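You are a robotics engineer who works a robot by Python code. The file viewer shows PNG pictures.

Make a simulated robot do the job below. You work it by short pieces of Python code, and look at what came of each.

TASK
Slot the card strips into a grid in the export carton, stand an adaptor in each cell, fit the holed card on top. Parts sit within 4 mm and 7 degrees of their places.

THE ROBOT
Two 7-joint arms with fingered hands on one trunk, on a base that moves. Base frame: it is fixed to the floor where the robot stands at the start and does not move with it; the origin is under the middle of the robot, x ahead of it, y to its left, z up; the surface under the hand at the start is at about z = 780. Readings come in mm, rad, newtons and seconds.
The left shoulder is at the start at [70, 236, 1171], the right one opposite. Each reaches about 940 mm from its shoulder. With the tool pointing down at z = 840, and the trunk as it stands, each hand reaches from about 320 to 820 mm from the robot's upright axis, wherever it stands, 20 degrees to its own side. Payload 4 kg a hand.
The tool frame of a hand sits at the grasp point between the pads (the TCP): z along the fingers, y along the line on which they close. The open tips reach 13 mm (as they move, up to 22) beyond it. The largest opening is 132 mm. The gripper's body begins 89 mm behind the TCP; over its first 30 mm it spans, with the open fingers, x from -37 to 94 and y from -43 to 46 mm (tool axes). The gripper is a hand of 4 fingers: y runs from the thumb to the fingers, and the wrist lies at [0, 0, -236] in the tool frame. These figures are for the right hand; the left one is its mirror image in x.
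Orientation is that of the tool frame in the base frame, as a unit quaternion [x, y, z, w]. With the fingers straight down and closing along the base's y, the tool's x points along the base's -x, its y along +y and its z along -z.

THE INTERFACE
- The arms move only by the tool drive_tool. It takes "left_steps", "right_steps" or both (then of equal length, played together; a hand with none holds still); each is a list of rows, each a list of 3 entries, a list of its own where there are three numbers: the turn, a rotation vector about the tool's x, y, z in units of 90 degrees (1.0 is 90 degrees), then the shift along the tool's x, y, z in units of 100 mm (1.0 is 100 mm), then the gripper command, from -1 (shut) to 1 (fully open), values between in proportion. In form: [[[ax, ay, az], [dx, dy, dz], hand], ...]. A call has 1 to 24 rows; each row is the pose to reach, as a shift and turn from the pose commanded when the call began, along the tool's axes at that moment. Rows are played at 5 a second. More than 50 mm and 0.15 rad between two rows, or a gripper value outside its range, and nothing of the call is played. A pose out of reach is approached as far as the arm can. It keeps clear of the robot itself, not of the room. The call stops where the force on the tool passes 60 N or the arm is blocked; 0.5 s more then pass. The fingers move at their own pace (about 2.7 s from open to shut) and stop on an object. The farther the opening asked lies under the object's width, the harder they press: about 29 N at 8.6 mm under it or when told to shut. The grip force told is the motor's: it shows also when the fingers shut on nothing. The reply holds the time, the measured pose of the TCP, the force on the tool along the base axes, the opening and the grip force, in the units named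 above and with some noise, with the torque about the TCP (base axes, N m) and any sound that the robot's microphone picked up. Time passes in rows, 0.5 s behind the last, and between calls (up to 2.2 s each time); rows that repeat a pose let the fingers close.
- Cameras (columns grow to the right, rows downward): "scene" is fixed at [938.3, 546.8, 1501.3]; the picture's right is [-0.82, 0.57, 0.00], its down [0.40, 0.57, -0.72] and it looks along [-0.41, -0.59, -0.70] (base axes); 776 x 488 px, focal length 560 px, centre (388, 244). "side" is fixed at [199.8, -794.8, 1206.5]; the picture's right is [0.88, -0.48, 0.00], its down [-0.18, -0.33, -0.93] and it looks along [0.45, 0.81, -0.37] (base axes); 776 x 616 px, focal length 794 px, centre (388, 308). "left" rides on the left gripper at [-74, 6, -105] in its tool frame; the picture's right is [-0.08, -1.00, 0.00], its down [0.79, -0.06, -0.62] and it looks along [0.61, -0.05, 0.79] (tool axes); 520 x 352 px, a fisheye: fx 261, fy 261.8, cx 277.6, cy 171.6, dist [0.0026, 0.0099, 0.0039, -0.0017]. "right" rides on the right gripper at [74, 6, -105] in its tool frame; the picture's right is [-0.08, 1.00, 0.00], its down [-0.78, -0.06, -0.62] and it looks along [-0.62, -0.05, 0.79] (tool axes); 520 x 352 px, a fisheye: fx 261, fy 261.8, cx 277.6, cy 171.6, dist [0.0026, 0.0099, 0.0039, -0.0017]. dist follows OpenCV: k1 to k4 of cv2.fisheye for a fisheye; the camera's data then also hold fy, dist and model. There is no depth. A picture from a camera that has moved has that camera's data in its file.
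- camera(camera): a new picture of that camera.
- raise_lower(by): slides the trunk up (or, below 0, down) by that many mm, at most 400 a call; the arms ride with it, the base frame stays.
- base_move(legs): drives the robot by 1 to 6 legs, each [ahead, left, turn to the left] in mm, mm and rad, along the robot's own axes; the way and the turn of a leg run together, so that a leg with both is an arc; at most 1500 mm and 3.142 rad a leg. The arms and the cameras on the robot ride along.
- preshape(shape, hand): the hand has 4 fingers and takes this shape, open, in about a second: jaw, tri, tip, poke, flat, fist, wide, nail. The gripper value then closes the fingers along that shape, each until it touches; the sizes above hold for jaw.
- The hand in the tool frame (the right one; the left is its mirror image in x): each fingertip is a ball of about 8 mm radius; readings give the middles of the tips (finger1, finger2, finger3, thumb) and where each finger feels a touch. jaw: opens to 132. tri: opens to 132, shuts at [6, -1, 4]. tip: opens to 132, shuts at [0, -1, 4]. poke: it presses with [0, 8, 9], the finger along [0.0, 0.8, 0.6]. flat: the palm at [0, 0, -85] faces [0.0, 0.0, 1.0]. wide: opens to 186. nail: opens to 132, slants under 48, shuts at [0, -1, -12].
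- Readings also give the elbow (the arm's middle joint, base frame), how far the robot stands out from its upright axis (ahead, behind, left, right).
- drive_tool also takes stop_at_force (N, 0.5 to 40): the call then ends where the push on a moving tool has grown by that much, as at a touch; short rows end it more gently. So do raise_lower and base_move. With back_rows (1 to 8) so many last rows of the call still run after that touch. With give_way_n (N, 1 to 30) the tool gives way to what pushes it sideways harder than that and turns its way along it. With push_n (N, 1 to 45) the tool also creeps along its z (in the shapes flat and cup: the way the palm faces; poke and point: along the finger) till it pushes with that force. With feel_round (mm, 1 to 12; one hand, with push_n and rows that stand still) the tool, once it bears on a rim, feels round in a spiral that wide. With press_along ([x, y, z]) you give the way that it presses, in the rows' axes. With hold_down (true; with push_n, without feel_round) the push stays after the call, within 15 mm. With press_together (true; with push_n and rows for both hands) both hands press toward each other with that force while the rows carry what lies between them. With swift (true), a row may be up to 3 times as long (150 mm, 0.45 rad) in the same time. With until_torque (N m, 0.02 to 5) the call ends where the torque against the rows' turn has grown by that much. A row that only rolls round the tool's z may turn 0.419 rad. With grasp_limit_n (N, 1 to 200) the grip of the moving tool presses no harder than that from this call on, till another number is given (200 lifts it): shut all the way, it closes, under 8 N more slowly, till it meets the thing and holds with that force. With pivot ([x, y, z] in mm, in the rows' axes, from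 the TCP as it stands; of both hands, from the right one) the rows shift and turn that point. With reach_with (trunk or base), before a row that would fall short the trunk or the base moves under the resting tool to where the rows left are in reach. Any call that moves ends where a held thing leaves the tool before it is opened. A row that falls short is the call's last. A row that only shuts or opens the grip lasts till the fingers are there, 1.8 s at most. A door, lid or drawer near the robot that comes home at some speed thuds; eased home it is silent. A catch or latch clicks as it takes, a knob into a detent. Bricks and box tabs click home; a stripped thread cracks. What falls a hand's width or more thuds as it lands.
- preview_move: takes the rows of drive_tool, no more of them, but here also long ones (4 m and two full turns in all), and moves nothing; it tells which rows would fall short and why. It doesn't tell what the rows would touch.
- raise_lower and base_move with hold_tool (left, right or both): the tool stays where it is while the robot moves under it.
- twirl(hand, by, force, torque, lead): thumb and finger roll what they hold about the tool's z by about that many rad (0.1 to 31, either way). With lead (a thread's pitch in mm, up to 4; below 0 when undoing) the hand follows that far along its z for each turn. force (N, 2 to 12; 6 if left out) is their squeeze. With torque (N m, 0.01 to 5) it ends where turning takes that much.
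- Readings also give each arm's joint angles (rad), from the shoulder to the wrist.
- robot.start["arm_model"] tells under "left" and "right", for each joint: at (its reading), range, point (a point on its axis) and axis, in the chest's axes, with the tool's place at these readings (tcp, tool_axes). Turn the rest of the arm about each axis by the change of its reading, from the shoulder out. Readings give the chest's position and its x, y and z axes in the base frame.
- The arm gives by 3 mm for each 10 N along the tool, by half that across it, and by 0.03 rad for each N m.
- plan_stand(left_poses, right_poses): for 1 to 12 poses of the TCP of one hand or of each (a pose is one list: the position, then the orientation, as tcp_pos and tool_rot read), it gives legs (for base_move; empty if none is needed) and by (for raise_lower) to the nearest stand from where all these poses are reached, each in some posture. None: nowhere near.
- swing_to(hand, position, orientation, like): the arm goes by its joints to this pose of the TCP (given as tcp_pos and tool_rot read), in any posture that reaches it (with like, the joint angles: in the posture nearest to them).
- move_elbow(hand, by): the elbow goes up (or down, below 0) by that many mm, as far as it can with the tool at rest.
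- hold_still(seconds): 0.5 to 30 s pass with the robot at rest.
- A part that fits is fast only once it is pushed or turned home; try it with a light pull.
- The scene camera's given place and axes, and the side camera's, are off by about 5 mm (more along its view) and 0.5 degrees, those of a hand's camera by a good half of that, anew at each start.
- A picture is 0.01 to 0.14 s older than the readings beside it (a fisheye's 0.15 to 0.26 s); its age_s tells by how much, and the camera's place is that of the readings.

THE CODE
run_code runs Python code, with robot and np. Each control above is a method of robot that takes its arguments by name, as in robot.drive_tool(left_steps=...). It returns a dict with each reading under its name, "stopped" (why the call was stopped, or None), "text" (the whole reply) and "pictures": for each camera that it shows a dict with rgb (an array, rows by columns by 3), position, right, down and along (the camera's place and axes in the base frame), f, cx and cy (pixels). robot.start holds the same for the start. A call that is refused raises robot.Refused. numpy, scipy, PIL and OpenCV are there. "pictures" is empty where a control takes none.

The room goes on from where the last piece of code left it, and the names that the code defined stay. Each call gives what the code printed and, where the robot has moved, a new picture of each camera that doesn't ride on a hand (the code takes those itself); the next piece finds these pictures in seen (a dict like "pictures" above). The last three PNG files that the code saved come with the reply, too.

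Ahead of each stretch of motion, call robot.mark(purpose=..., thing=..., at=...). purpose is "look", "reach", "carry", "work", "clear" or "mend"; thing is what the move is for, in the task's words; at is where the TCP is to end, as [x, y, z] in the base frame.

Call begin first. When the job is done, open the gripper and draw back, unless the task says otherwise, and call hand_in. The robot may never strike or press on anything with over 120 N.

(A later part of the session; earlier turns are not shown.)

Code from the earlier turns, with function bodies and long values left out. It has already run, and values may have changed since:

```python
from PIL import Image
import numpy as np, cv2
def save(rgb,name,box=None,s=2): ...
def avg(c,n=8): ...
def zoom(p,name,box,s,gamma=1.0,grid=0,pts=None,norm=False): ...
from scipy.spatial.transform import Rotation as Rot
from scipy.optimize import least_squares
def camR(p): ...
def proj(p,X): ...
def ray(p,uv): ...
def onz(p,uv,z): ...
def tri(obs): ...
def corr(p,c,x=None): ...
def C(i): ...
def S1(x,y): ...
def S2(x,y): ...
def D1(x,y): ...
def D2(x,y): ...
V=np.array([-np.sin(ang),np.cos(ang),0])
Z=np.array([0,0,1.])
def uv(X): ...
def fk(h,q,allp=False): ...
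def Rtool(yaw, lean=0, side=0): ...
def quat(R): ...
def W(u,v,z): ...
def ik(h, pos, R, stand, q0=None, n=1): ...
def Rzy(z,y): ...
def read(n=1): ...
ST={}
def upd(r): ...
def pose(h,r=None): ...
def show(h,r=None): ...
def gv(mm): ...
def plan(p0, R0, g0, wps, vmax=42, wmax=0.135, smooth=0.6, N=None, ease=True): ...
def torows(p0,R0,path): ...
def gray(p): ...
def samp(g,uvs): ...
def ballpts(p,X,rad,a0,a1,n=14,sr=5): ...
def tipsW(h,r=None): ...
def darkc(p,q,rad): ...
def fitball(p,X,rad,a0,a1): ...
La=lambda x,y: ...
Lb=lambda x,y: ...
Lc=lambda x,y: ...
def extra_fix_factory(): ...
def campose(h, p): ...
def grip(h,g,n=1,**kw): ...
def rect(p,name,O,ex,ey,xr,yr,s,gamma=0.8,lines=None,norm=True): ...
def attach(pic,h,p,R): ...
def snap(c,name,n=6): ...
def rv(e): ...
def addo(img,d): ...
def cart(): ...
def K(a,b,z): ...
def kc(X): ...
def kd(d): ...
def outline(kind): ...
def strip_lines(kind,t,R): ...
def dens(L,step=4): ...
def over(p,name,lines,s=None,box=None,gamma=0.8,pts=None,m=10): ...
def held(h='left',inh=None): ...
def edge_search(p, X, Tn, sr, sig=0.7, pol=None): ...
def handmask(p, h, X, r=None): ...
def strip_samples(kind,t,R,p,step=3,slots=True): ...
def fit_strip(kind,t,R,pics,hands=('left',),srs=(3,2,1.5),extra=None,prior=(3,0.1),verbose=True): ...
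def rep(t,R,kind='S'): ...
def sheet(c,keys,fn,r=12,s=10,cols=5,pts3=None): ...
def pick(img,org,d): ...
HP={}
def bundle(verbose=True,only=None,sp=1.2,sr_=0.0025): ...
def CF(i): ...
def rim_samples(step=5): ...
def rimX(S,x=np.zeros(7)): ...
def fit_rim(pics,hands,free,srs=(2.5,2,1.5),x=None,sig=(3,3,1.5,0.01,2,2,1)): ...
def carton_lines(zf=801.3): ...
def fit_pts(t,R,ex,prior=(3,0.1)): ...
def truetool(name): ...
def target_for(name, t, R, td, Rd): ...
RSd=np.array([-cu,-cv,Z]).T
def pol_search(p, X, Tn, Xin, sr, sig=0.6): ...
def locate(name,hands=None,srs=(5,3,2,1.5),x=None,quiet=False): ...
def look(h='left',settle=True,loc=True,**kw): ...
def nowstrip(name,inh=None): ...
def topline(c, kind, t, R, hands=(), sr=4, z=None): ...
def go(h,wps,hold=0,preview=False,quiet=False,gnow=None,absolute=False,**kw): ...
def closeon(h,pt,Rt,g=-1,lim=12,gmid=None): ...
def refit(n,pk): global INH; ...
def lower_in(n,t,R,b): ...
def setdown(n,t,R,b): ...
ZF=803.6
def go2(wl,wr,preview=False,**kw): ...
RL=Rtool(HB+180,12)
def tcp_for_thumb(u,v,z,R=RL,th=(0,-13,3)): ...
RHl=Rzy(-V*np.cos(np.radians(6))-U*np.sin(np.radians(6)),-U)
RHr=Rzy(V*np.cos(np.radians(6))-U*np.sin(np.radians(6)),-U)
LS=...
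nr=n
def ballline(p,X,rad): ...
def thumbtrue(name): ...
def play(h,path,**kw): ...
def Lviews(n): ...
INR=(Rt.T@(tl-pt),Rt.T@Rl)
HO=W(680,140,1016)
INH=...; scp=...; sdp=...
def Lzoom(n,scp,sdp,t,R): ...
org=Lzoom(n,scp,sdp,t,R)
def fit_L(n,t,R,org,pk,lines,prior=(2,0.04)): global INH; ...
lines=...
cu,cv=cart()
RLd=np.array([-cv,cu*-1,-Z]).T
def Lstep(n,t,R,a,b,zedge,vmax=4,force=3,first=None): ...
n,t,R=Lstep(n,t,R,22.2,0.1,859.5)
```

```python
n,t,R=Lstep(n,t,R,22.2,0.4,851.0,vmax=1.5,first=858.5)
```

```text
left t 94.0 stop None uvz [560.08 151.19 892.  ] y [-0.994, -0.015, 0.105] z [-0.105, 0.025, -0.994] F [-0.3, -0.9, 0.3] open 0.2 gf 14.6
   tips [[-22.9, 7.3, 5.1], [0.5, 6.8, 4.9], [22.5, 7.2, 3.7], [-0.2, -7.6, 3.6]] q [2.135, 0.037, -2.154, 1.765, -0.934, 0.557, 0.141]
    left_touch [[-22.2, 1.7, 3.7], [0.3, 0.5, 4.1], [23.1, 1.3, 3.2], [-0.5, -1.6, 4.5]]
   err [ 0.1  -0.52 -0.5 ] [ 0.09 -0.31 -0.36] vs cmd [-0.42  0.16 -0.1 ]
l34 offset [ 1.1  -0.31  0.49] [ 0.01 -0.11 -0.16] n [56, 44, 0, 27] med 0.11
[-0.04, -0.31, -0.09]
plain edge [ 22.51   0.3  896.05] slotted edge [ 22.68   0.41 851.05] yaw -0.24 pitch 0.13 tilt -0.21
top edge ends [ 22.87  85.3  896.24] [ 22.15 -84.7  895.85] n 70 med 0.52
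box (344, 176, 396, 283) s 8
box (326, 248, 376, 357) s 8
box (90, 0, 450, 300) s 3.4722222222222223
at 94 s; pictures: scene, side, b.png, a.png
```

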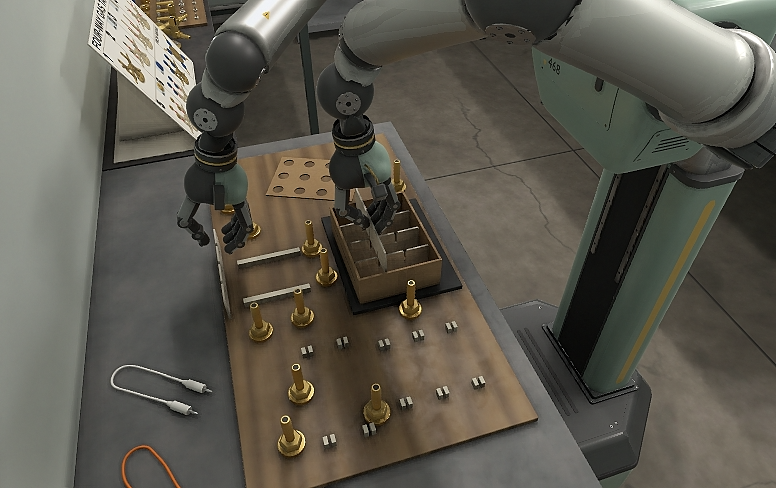

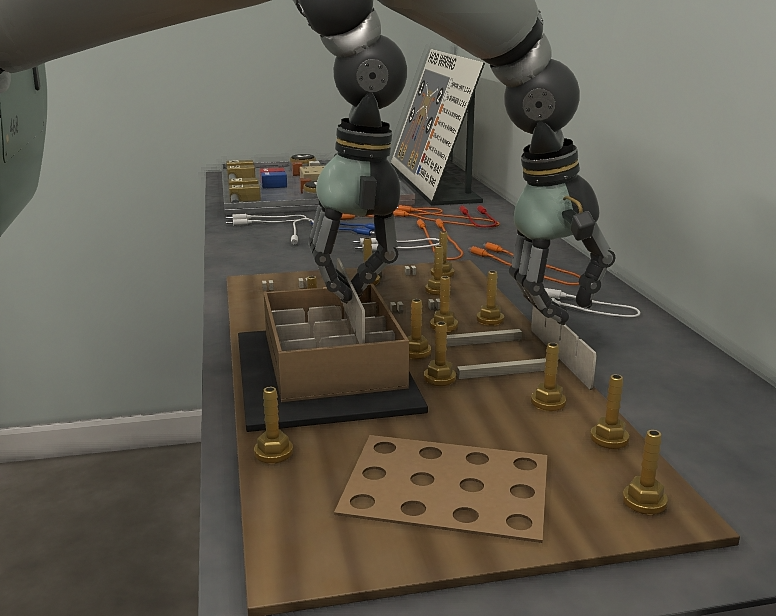

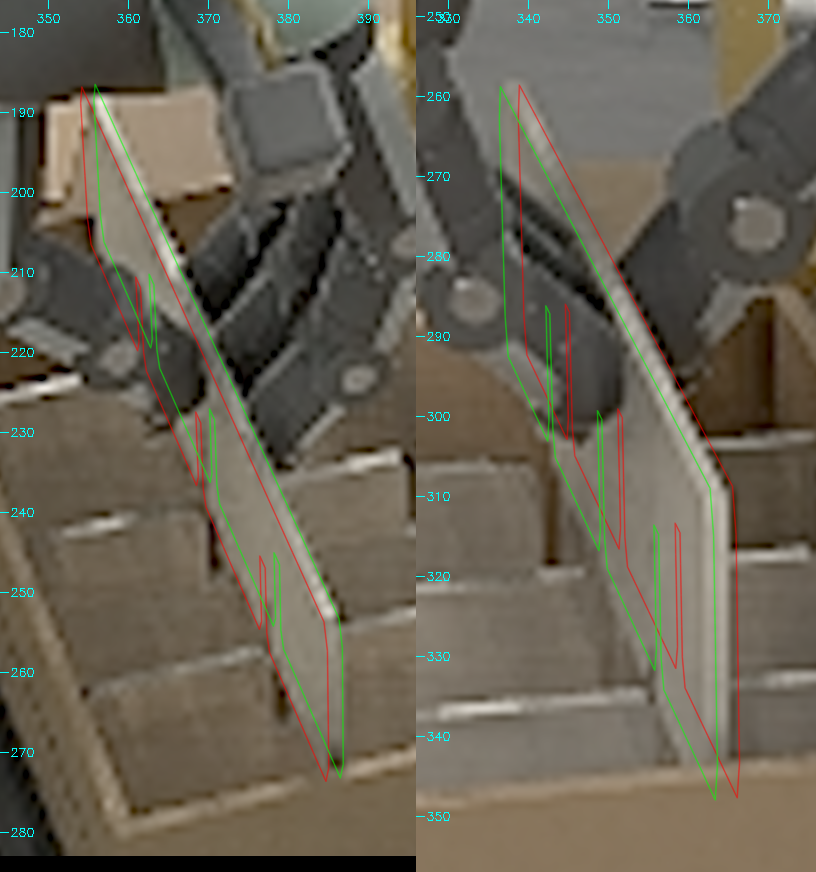

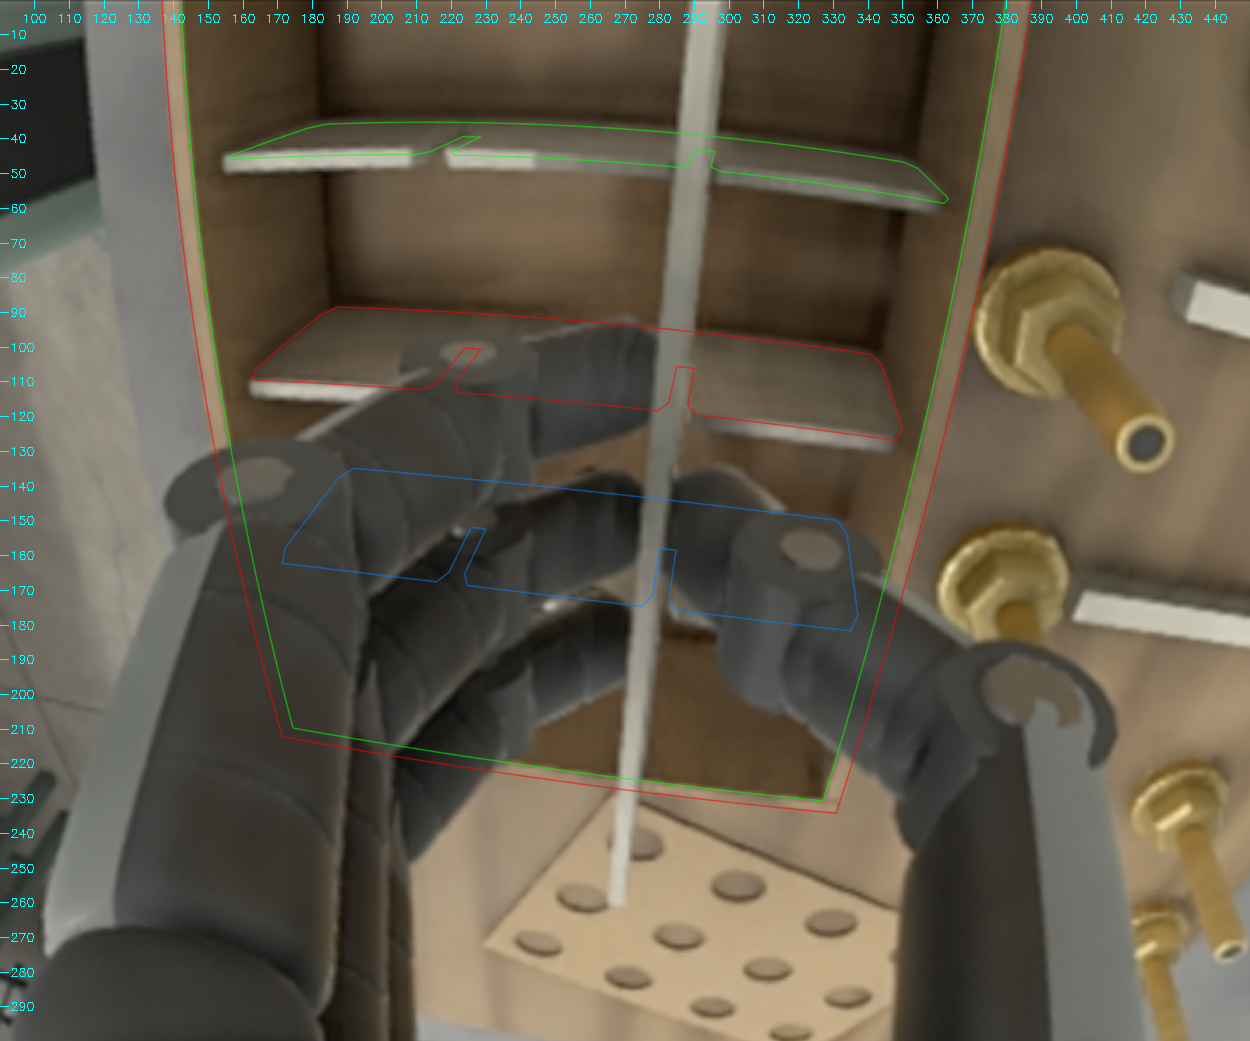

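```python
n,t,R=Lstep(n,t,R,22.6,0.3,823.5,vmax=2.2,force=3)
```

```text
left t 97.7 stop None uvz [560.94 151.78 866.  ] y [-0.994, -0.023, 0.108] z [-0.108, 0.024, -0.994] F [0.3, 0.4, -0.2] open 0.2 gf 13.8
   tips [[-22.9, 7.3, 5.1], [0.5, 6.8, 4.9], [22.5, 7.2, 3.7], [-0.2, -7.6, 3.6]] q [2.079, 0.023, -2.175, 1.751, -0.92, 0.508, 0.145]
    left_touch [[-23.5, 1.0, 4.1], [0.2, 1.2, 4.2], [22.9, 0.8, 3.9], [-0.4, -1.8, 3.6]]
   err [0.89 0.62 1.55] [ 0.14 -0.06  0.26] vs cmd [0.2  0.66 1.44]
l35 offset [ 0.81 -1.05 -0.85] [-0.02 -0.12 -0.2 ] n [53, 45, 0, 31] med 0.2
[0.33, 0.36, -0.1]
plain edge [ 23.17   0.12 868.84] slotted edge [ 23.23   0.2  823.84] yaw 0.22 pitch 0.11 tilt -0.07
top edge ends [ 23.98  85.12 869.01] [ 22.7  -84.89 868.67] n 70 med 0.07
box (344, 188, 397, 294) s 8
box (326, 269, 377, 380) s 8
box (90, 0, 450, 300) s 3.4722222222222223
at 100 s; pictures: scene, side, b.png, a.png
```

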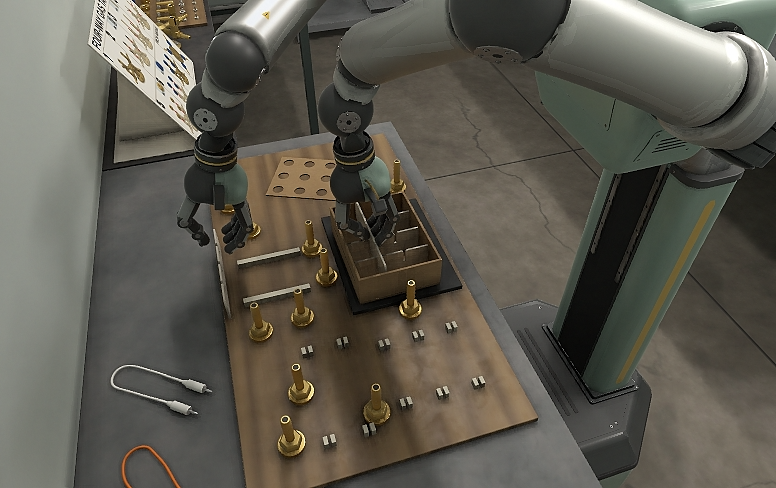

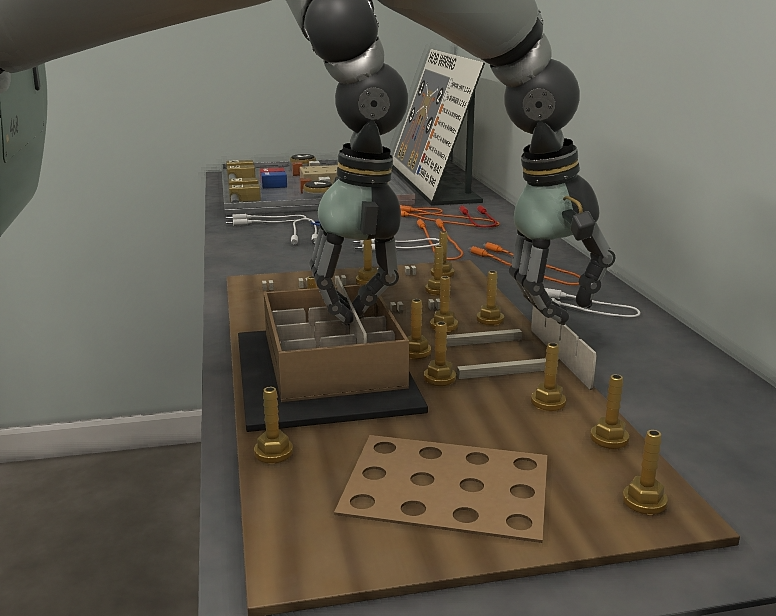

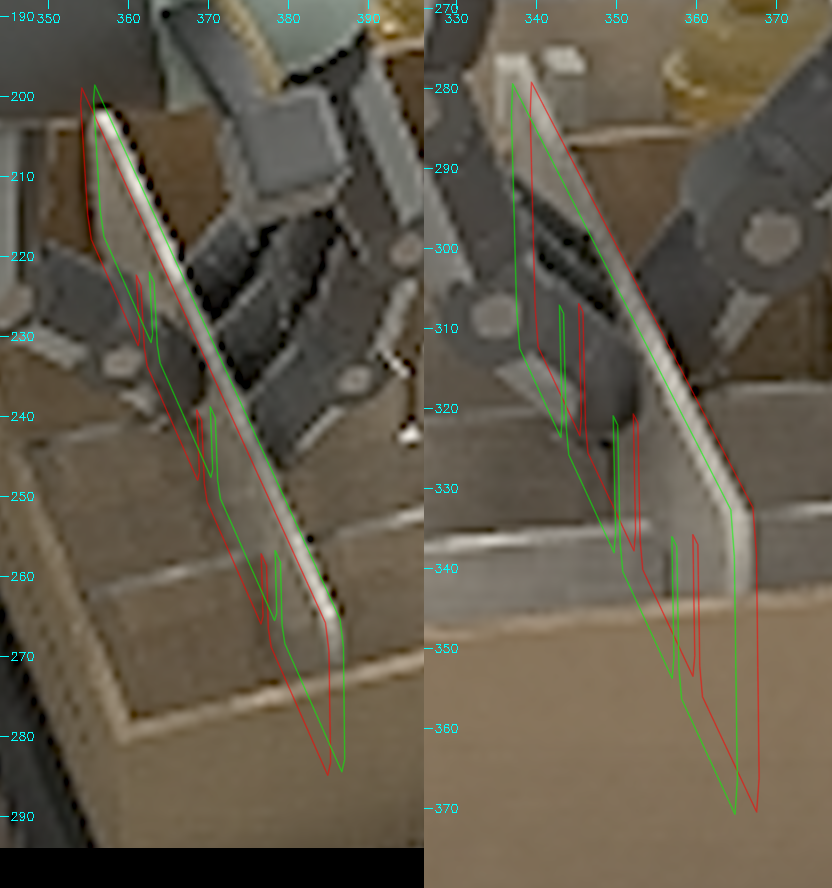

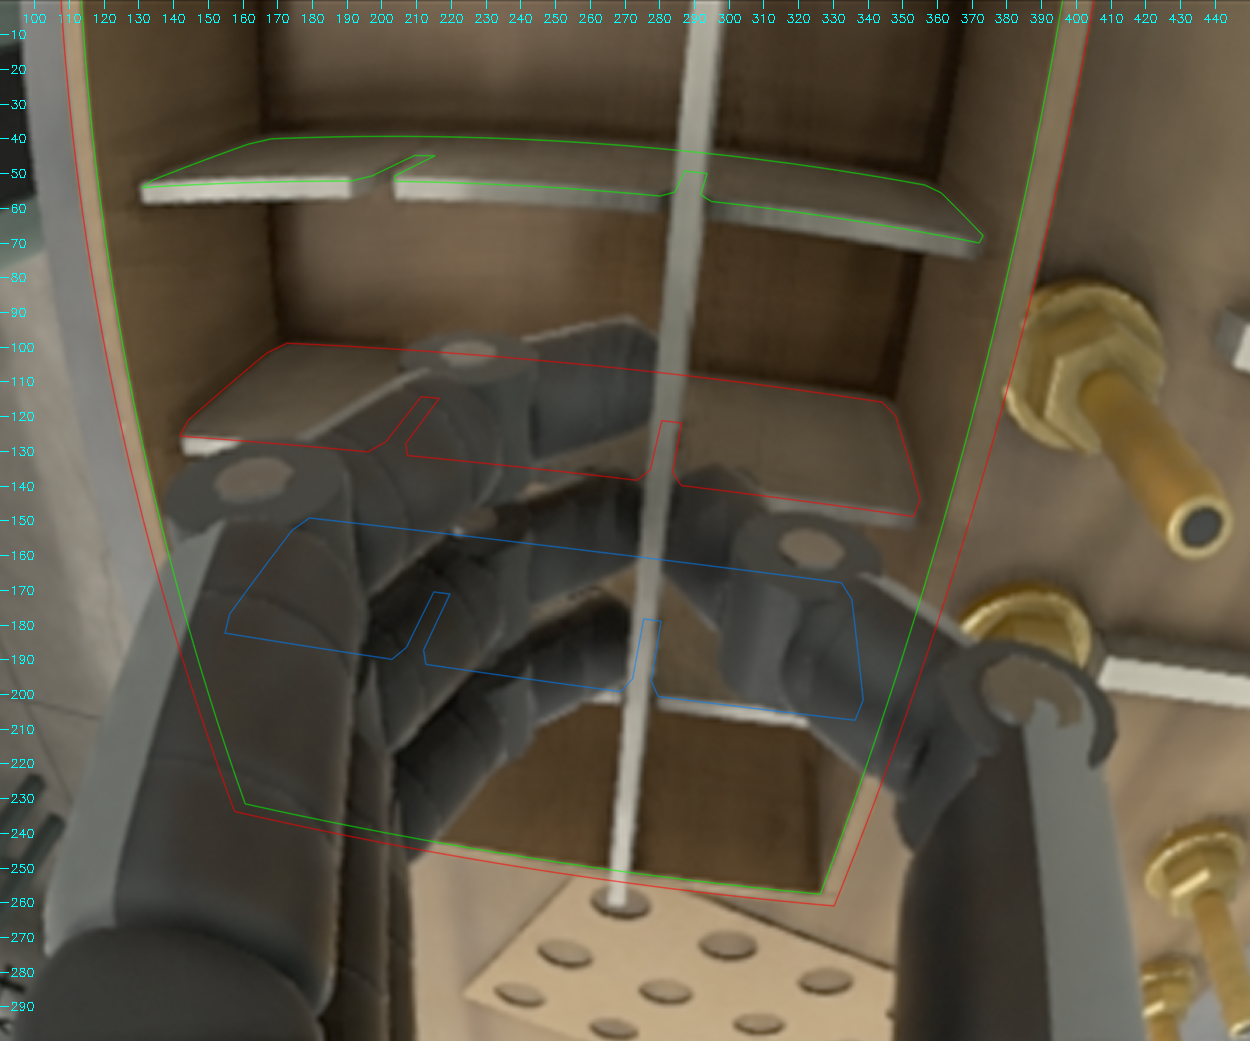

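```python
robot.mark(purpose='clear',thing='long card strip',at=(pose('left')[0]).tolist())
r=grip('left',gv(9),2)
n=look('left')
def gridlines(): return [strip_lines('S',K(0,b,804),RSd)[0] for b in(-45,0,45)]+[strip_lines('L',K(a,0,849),RLd)[0] for a in(-22.5,22.5)]
over(CF(n),'a.png',carton_lines(ZF)[:2]+gridlines()[4:],box=(90,0,450,300),gamma=0.7)
sdp=snap('side','tmp',4); zoom(sdp,'b.png',(255,260,420,380),7,0.6,10)
```

```text
left t 101.5 stop None uvz [560.94 151.78 866.3 ] y [-0.994, -0.023, 0.108] z [-0.108, 0.024, -0.994] F [-0.6, -0.3, 1.3] open 10.0 gf 0.1
   tips [[-23.2, 10.9, 4.8], [-0.3, 11.9, 5.0], [22.6, 11.2, 3.0], [-0.3, -14.6, 2.8]] q [2.079, 0.024, -2.175, 1.751, -0.92, 0.508, 0.145]
    left_touch [None, None, None, [3.8, -15.4, 15.4]]
l36 offset [ 0.69 -1.2  -0.94] [ 0.   -0.13 -0.22] n [53, 40, 0, 34] med 0.2
box (90, 0, 450, 300) s 3.4722222222222223
at 102 s; pictures: scene, side, a.png, b.png
```

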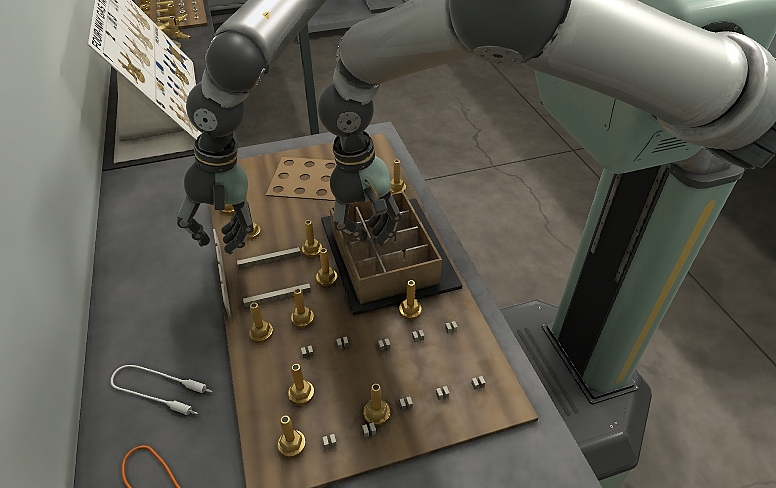

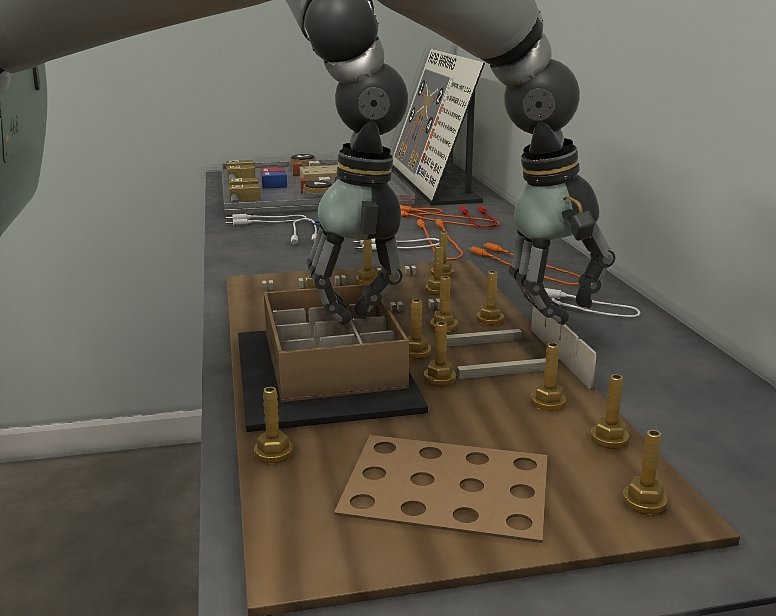

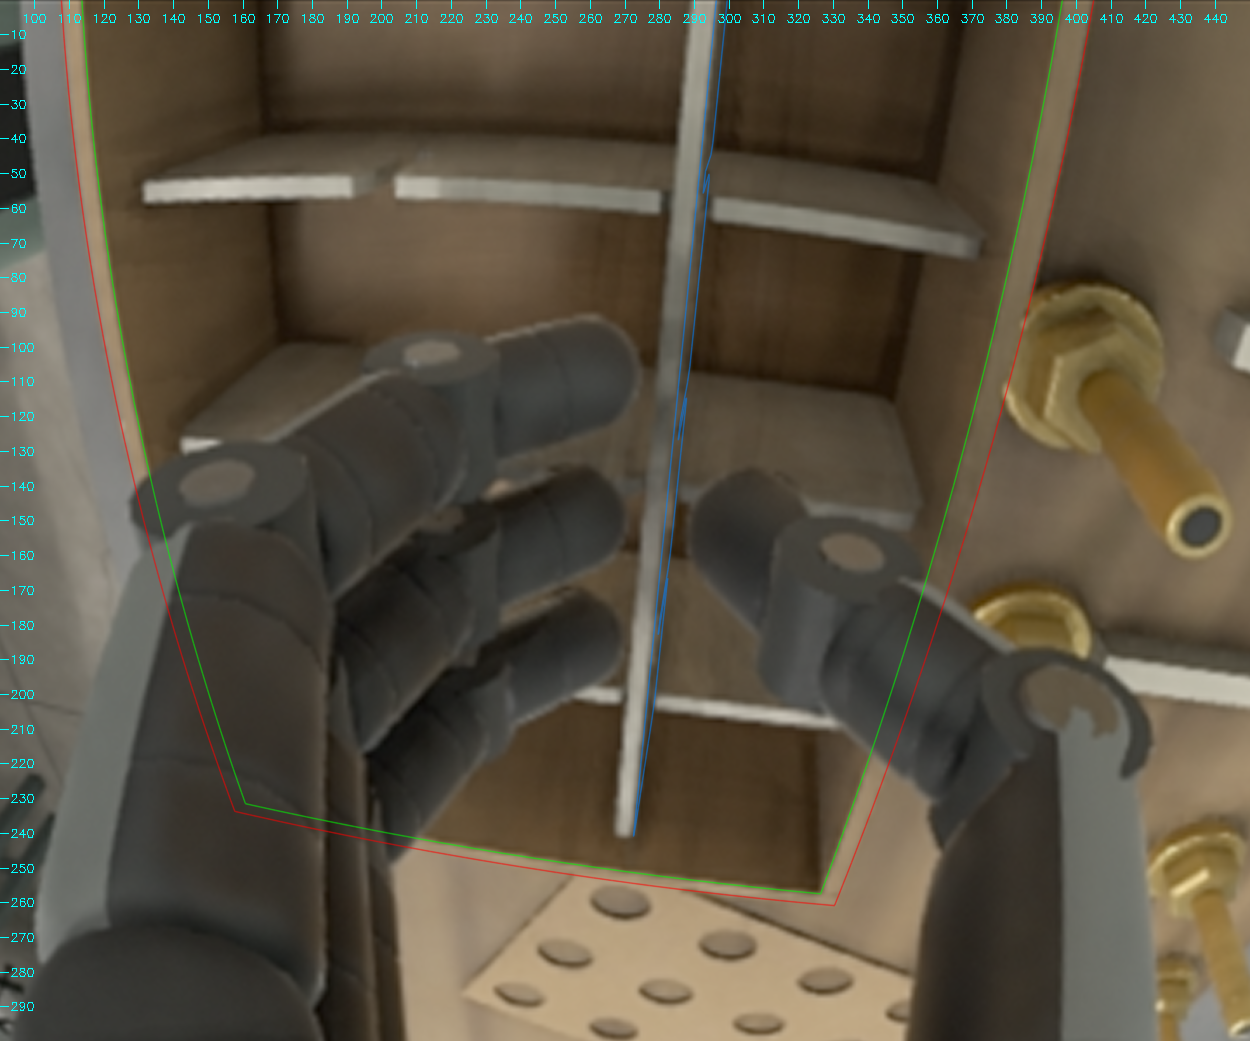

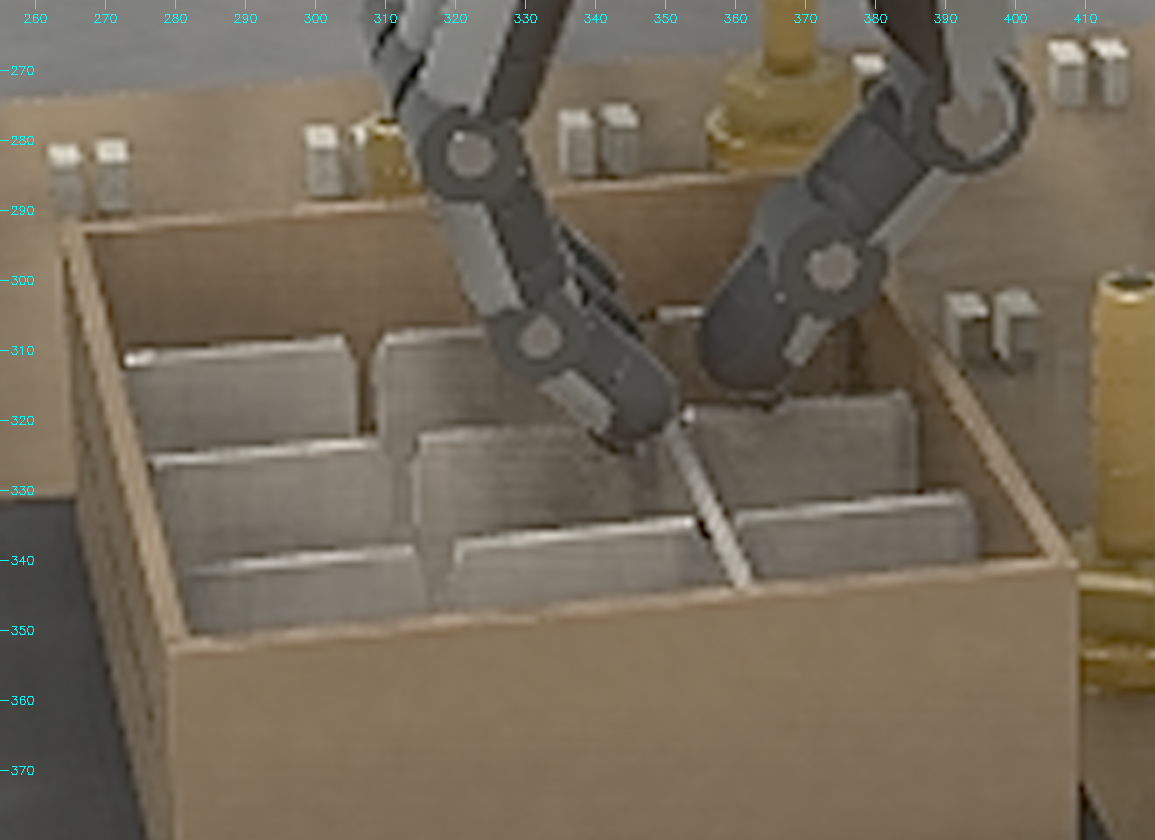

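```python
pl,Rl_=pose('left'); pr,Rr=pose('right')
wl=[(pl+Z*45,Rl_,gv(16)),(W(675,245,1038),RHl,gv(20))]
wr=[(W(807.5,93.8,850),RL,gv(20)),(W(807.5,93.8,835),RL,gv(19))]
robot.mark(purpose='reach',thing='long card strip',at=W(801,93.8,834.3).tolist())
if go2(wl,wr,preview=True,smooth=0.3):
    r=go2(wl,wr,smooth=0.3)
    n=look('right',loc=False); HP[n]=HP[nr]; show('right'); print(thumbtrue(n))
    over(CF(n),'a.png',strip_lines('L',W(812.7,116.3,791.5),LS),box=(190,0,370,290),gamma=0.7)
```

```text
15 every row is in reach
left 
left t 106.1 stop None uvz [ 674.55  245.71 1036.  ] y [-0.994, 0.109, 0.004] z [-0.109, -0.994, -0.001] F [0.5, -0.4, -0.1] open 19.1 gf 0.1
   tips [[-23.3, 18.1, 4.7], [0.2, 18.6, 4.9], [22.5, 17.0, 4.8], [0.7, -19.1, 3.4]] q [1.435, 0.932, -1.747, 1.553, 0.143, 1.063, -0.162]
   err [-0.45  0.71 -2.  ]
right t 106.1 stop None uvz [806.99  91.52 833.4 ] y [-0.978, 0.003, -0.207] z [0.207, -0.004, -0.978] F [-0.2, 1.1, -0.1] open 20.4 gf 0.0
   tips [[22.4, 17.2, 5.2], [-0.2, 18.2, 4.4], [-22.8, 17.6, 5.4], [0.0, -20.0, 3.2]] q [1.81, 0.075, -2.215, 1.089, -0.998, 0.302, -0.466]
   err [-0.51 -2.28 -1.6 ]
right t 106.6 stop None uvz [807.21  91.48 833.5 ] y [-0.978, 0.006, -0.208] z [0.208, -0.006, -0.978] F [0.0, 0.2, -0.1] open 20.4 gf 0.0
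   tips [[22.4, 17.2, 5.2], [-0.2, 18.2, 4.4], [-22.8, 17.6, 5.4], [0.0, -20.0, 3.2]] q [1.81, 0.075, -2.215, 1.089, -0.998, 0.302, -0.466]
[828.09  91.85 834.04]
box (190, 0, 370, 290) s 3.793103448275862
at 107 s; pictures: scene, side, a.png
```

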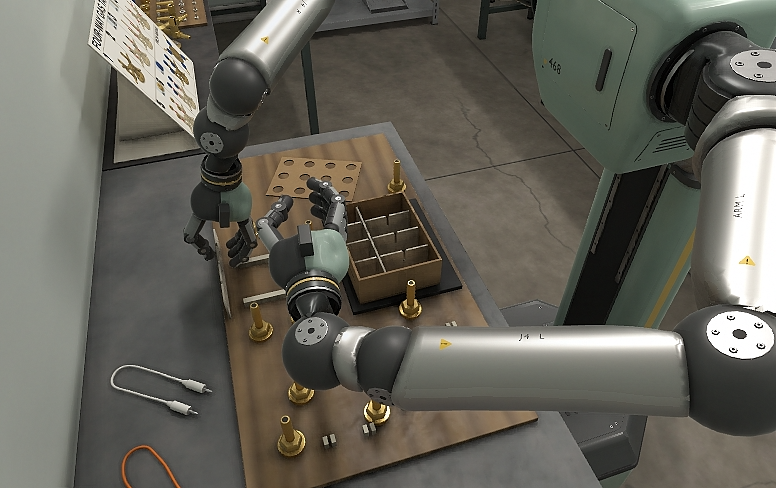

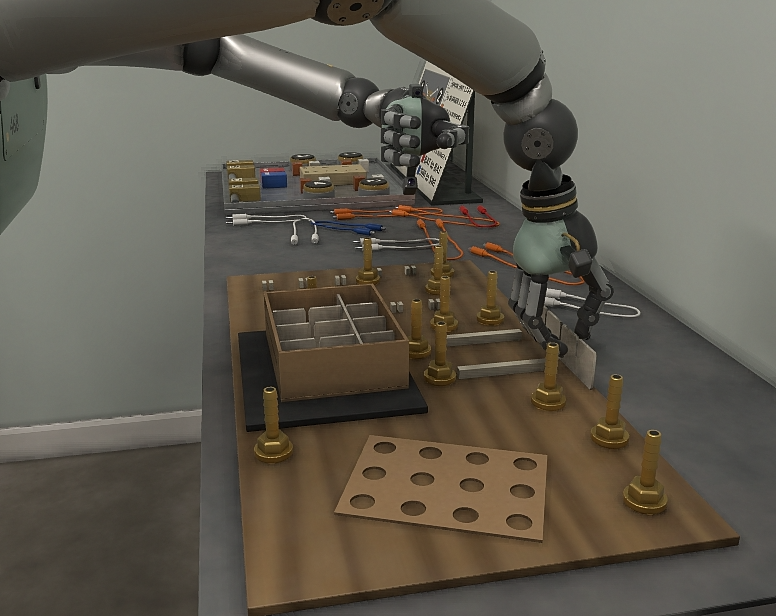

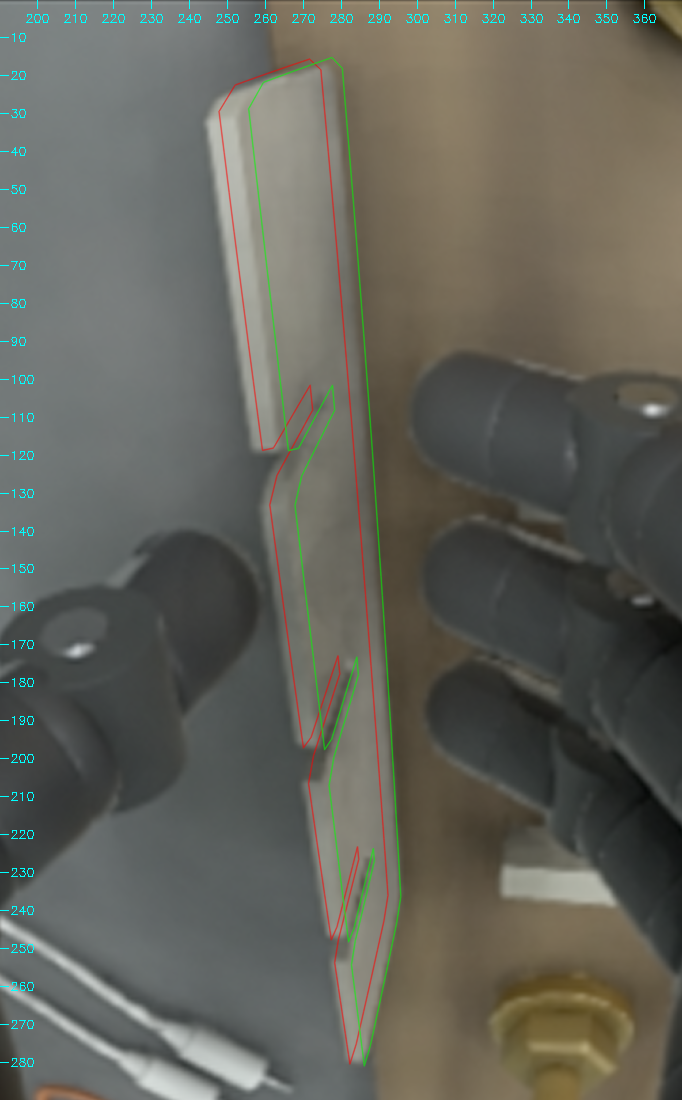

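```python
p,R=pose('right'); pf=W(801.6,93.2,834.0)
path=[(p+(pf-p)*0.15,RL,gv(12)),(p+(pf-p)*0.5,RL,gv(8)),(pf,RL,gv(8)),(pf,RL,gv(8))]
r=play('right',path); r=grip('right',-1,1,grasp_limit_n=14)
if r['right_gripper_force']<11: r=grip('right',-1,1)
n=look('right',loc=False); HP[n]=HP[nr]
pt,Rt=truetool(n); over(CF(n),'c.png',strip_lines('L',pt+Rt@INR[0],Rt@INR[1]),box=(190,0,370,290),gamma=0.7)
if len([x for x in ST['r'].get('right_touch',[]) if x])>=3:
    p,R=pose('right'); robot.mark(purpose='carry',thing='long card strip',at=HO.tolist())
    r=go('right',[(p+W(-4,0,85),R),(HO,RHr)],smooth=0.4)
    n=look('right',loc=False); nl=look('left',settle=False,loc=False)
    p,R=pose('right'); t,Rs_=p+R@INR[0],R@INR[1]; L=strip_lines('L',t,Rs_); print(uv(t))
    over(C(n),'a.png',L,box=(200,0,370,300),gamma=0.7); over(C(nl),'b.png',L,box=(200,0,370,300),gamma=0.7)
```

```text
right t 107.9 stop None uvz [801.25  92.46 835.7 ] y [-0.977, -0.002, -0.213] z [0.213, 0.004, -0.977] F [0.1, 0.4, 0.4] open 9.5 gf 0.0
   tips [[23.2, 11.3, 5.8], [-0.8, 12.3, 4.3], [-23.0, 11.0, 3.8], [-0.3, -10.8, 2.6]] q [1.819, 0.091, -2.204, 1.127, -0.995, 0.286, -0.457]
right t 108.8 stop None uvz [801.13  92.52 835.6 ] y [-0.978, -0.002, -0.21] z [0.21, 0.004, -0.978] F [-0.3, 0.5, 0.3] open 0.1 gf 14.1
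   tips [[22.6, 5.5, 5.0], [0.1, 6.8, 5.4], [-23.0, 6.6, 5.2], [-0.5, -9.6, 4.0]] q [1.817, 0.091, -2.204, 1.127, -0.995, 0.286, -0.457]
    right_touch [[22.8, -0.1, 5.3], [-0.4, -0.4, 4.4], [-22.9, 1.3, 4.7], [-0.5, -3.6, 4.4]]
box (190, 0, 370, 290) s 3.793103448275862
right t 113.7 stop None uvz [ 679.91  141.07 1016.1 ] y [-0.994, -0.108, 0.003] z [-0.108, 0.994, 0.003] F [0.0, -0.6, -0.2] open 0.2 gf 13.8
   tips [[22.6, 5.5, 5.0], [0.1, 6.8, 5.4], [-23.3, 7.6, 5.0], [-0.1, -8.9, 3.0]] q [1.229, 0.824, -1.45, 1.545, -0.178, 0.944, -0.391]
    right_touch [[23.2, 0.3, 5.0], [-0.2, 0.9, 4.2], [-22.5, 2.0, 5.3], [0.8, -1.9, 3.8]]
   err [-0.09  1.07  0.1 ] [0.13 0.2  0.23] vs cmd [-2.15  0.9   0.05]
[ 678.31  184.98 1038.41]
box (200, 0, 370, 300) s 3.6666666666666665
box (200, 0, 370, 300) s 3.6666666666666665
at 114 s; pictures: scene, side, c.png, a.png, b.png
```

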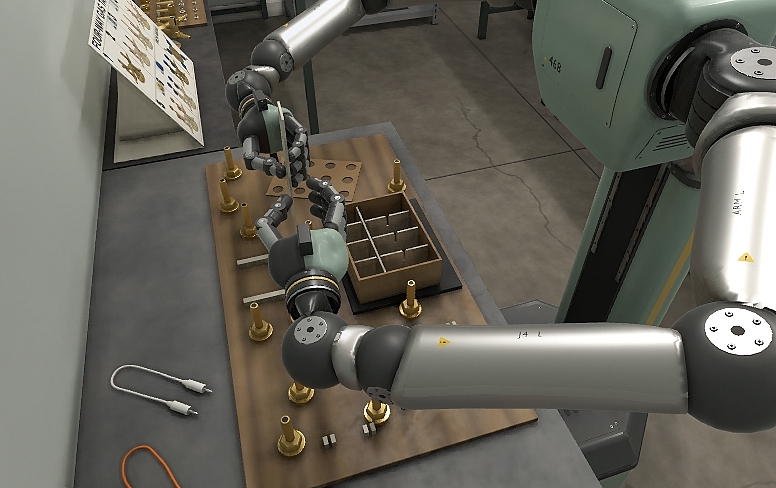

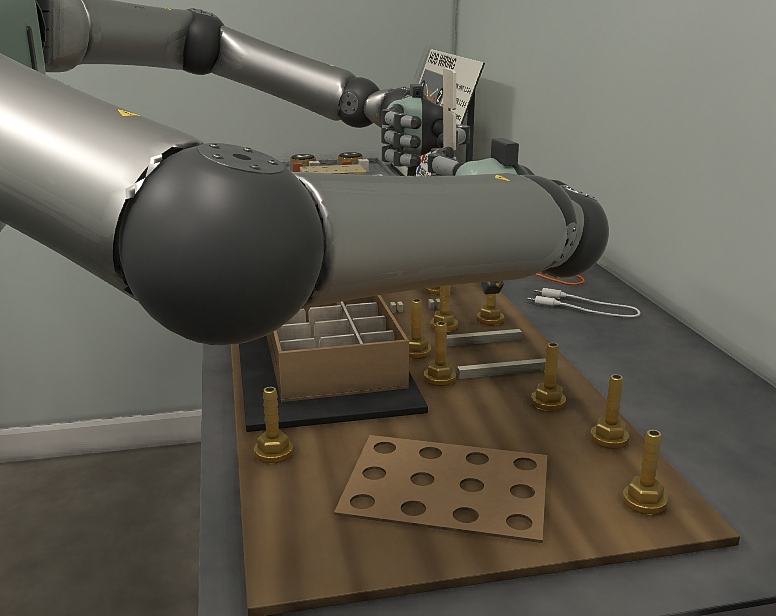

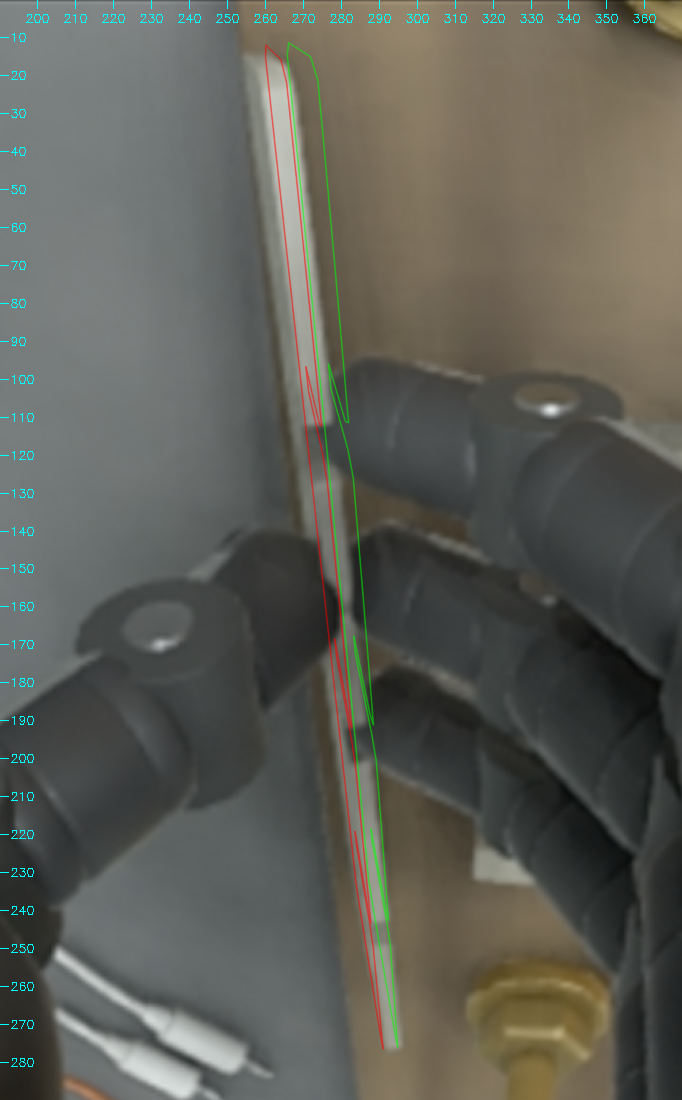

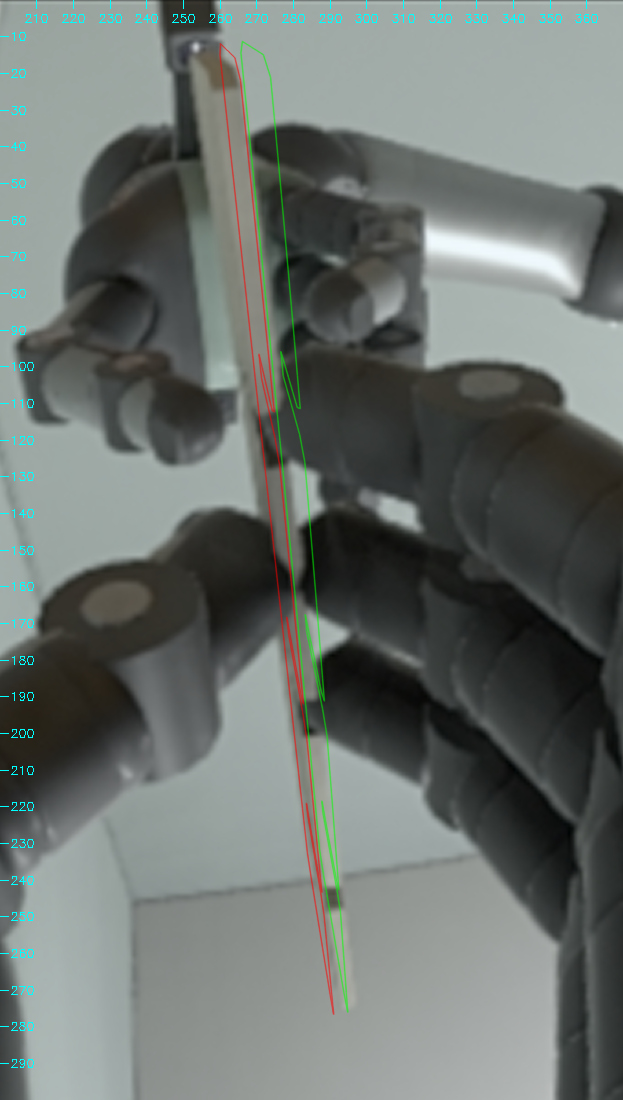

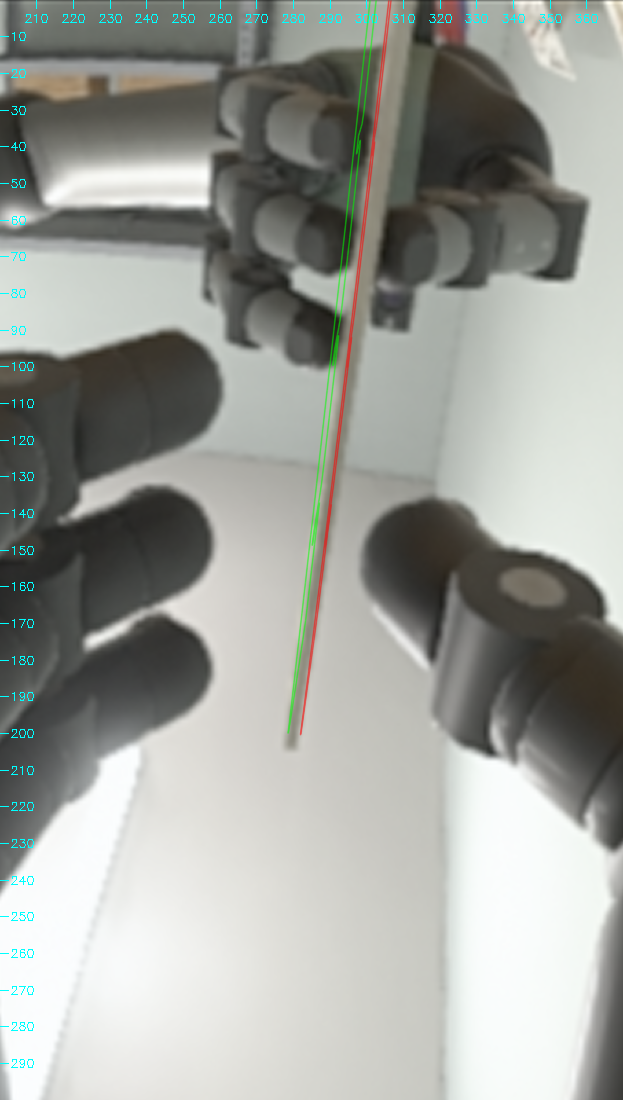

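```python
gl=W(679.5,184.8,1038.8); RHl2=Rot.from_rotvec(-V*np.radians(1.2)).as_matrix()@RHl; print(uv(RHl2[:,0]))
robot.mark(purpose='reach',thing='long card strip',at=gl.tolist())
r=go('left',[(gl+V*25,RHl2,gv(20)),(gl,RHl2,gv(15))],vmax=25,smooth=0.3)
nl=look('left',loc=False); show('left')
zoom(C(nl),'b.png',(200,0,370,300),3.6,0.7,10)
```

```text
[-0.02  0.    1.  ]
left t 115.9 stop None uvz [ 679.44  184.28 1036.8 ] y [-0.995, 0.1, -0.024] z [-0.101, -0.995, 0.005] F [0.2, 0.1, -0.1] open 16.0 gf 0.0
   tips [[-23.3, 15.9, 4.9], [-0.7, 15.6, 5.6], [23.6, 15.7, 4.4], [0.5, -16.1, 3.1]] q [1.438, 0.826, -1.766, 1.562, 0.182, 0.942, -0.169]
   err [-0.06 -0.52 -2.  ] [-0.45 -0.11  0.23] vs cmd [ 1.32 -0.13 -1.  ]
left t 116.4 stop None uvz [ 679.47  184.5  1036.8 ] y [-0.994, 0.104, -0.024] z [-0.104, -0.995, 0.004] F [-0.8, 0.0, 0.3] open 16.0 gf 0.1
   tips [[-23.3, 15.9, 4.9], [-0.7, 15.6, 5.6], [23.6, 15.7, 4.4], [0.5, -16.1, 3.1]] q [1.438, 0.826, -1.766, 1.562, 0.182, 0.942, -0.169]
at 116 s; pictures: scene, side, b.png
```

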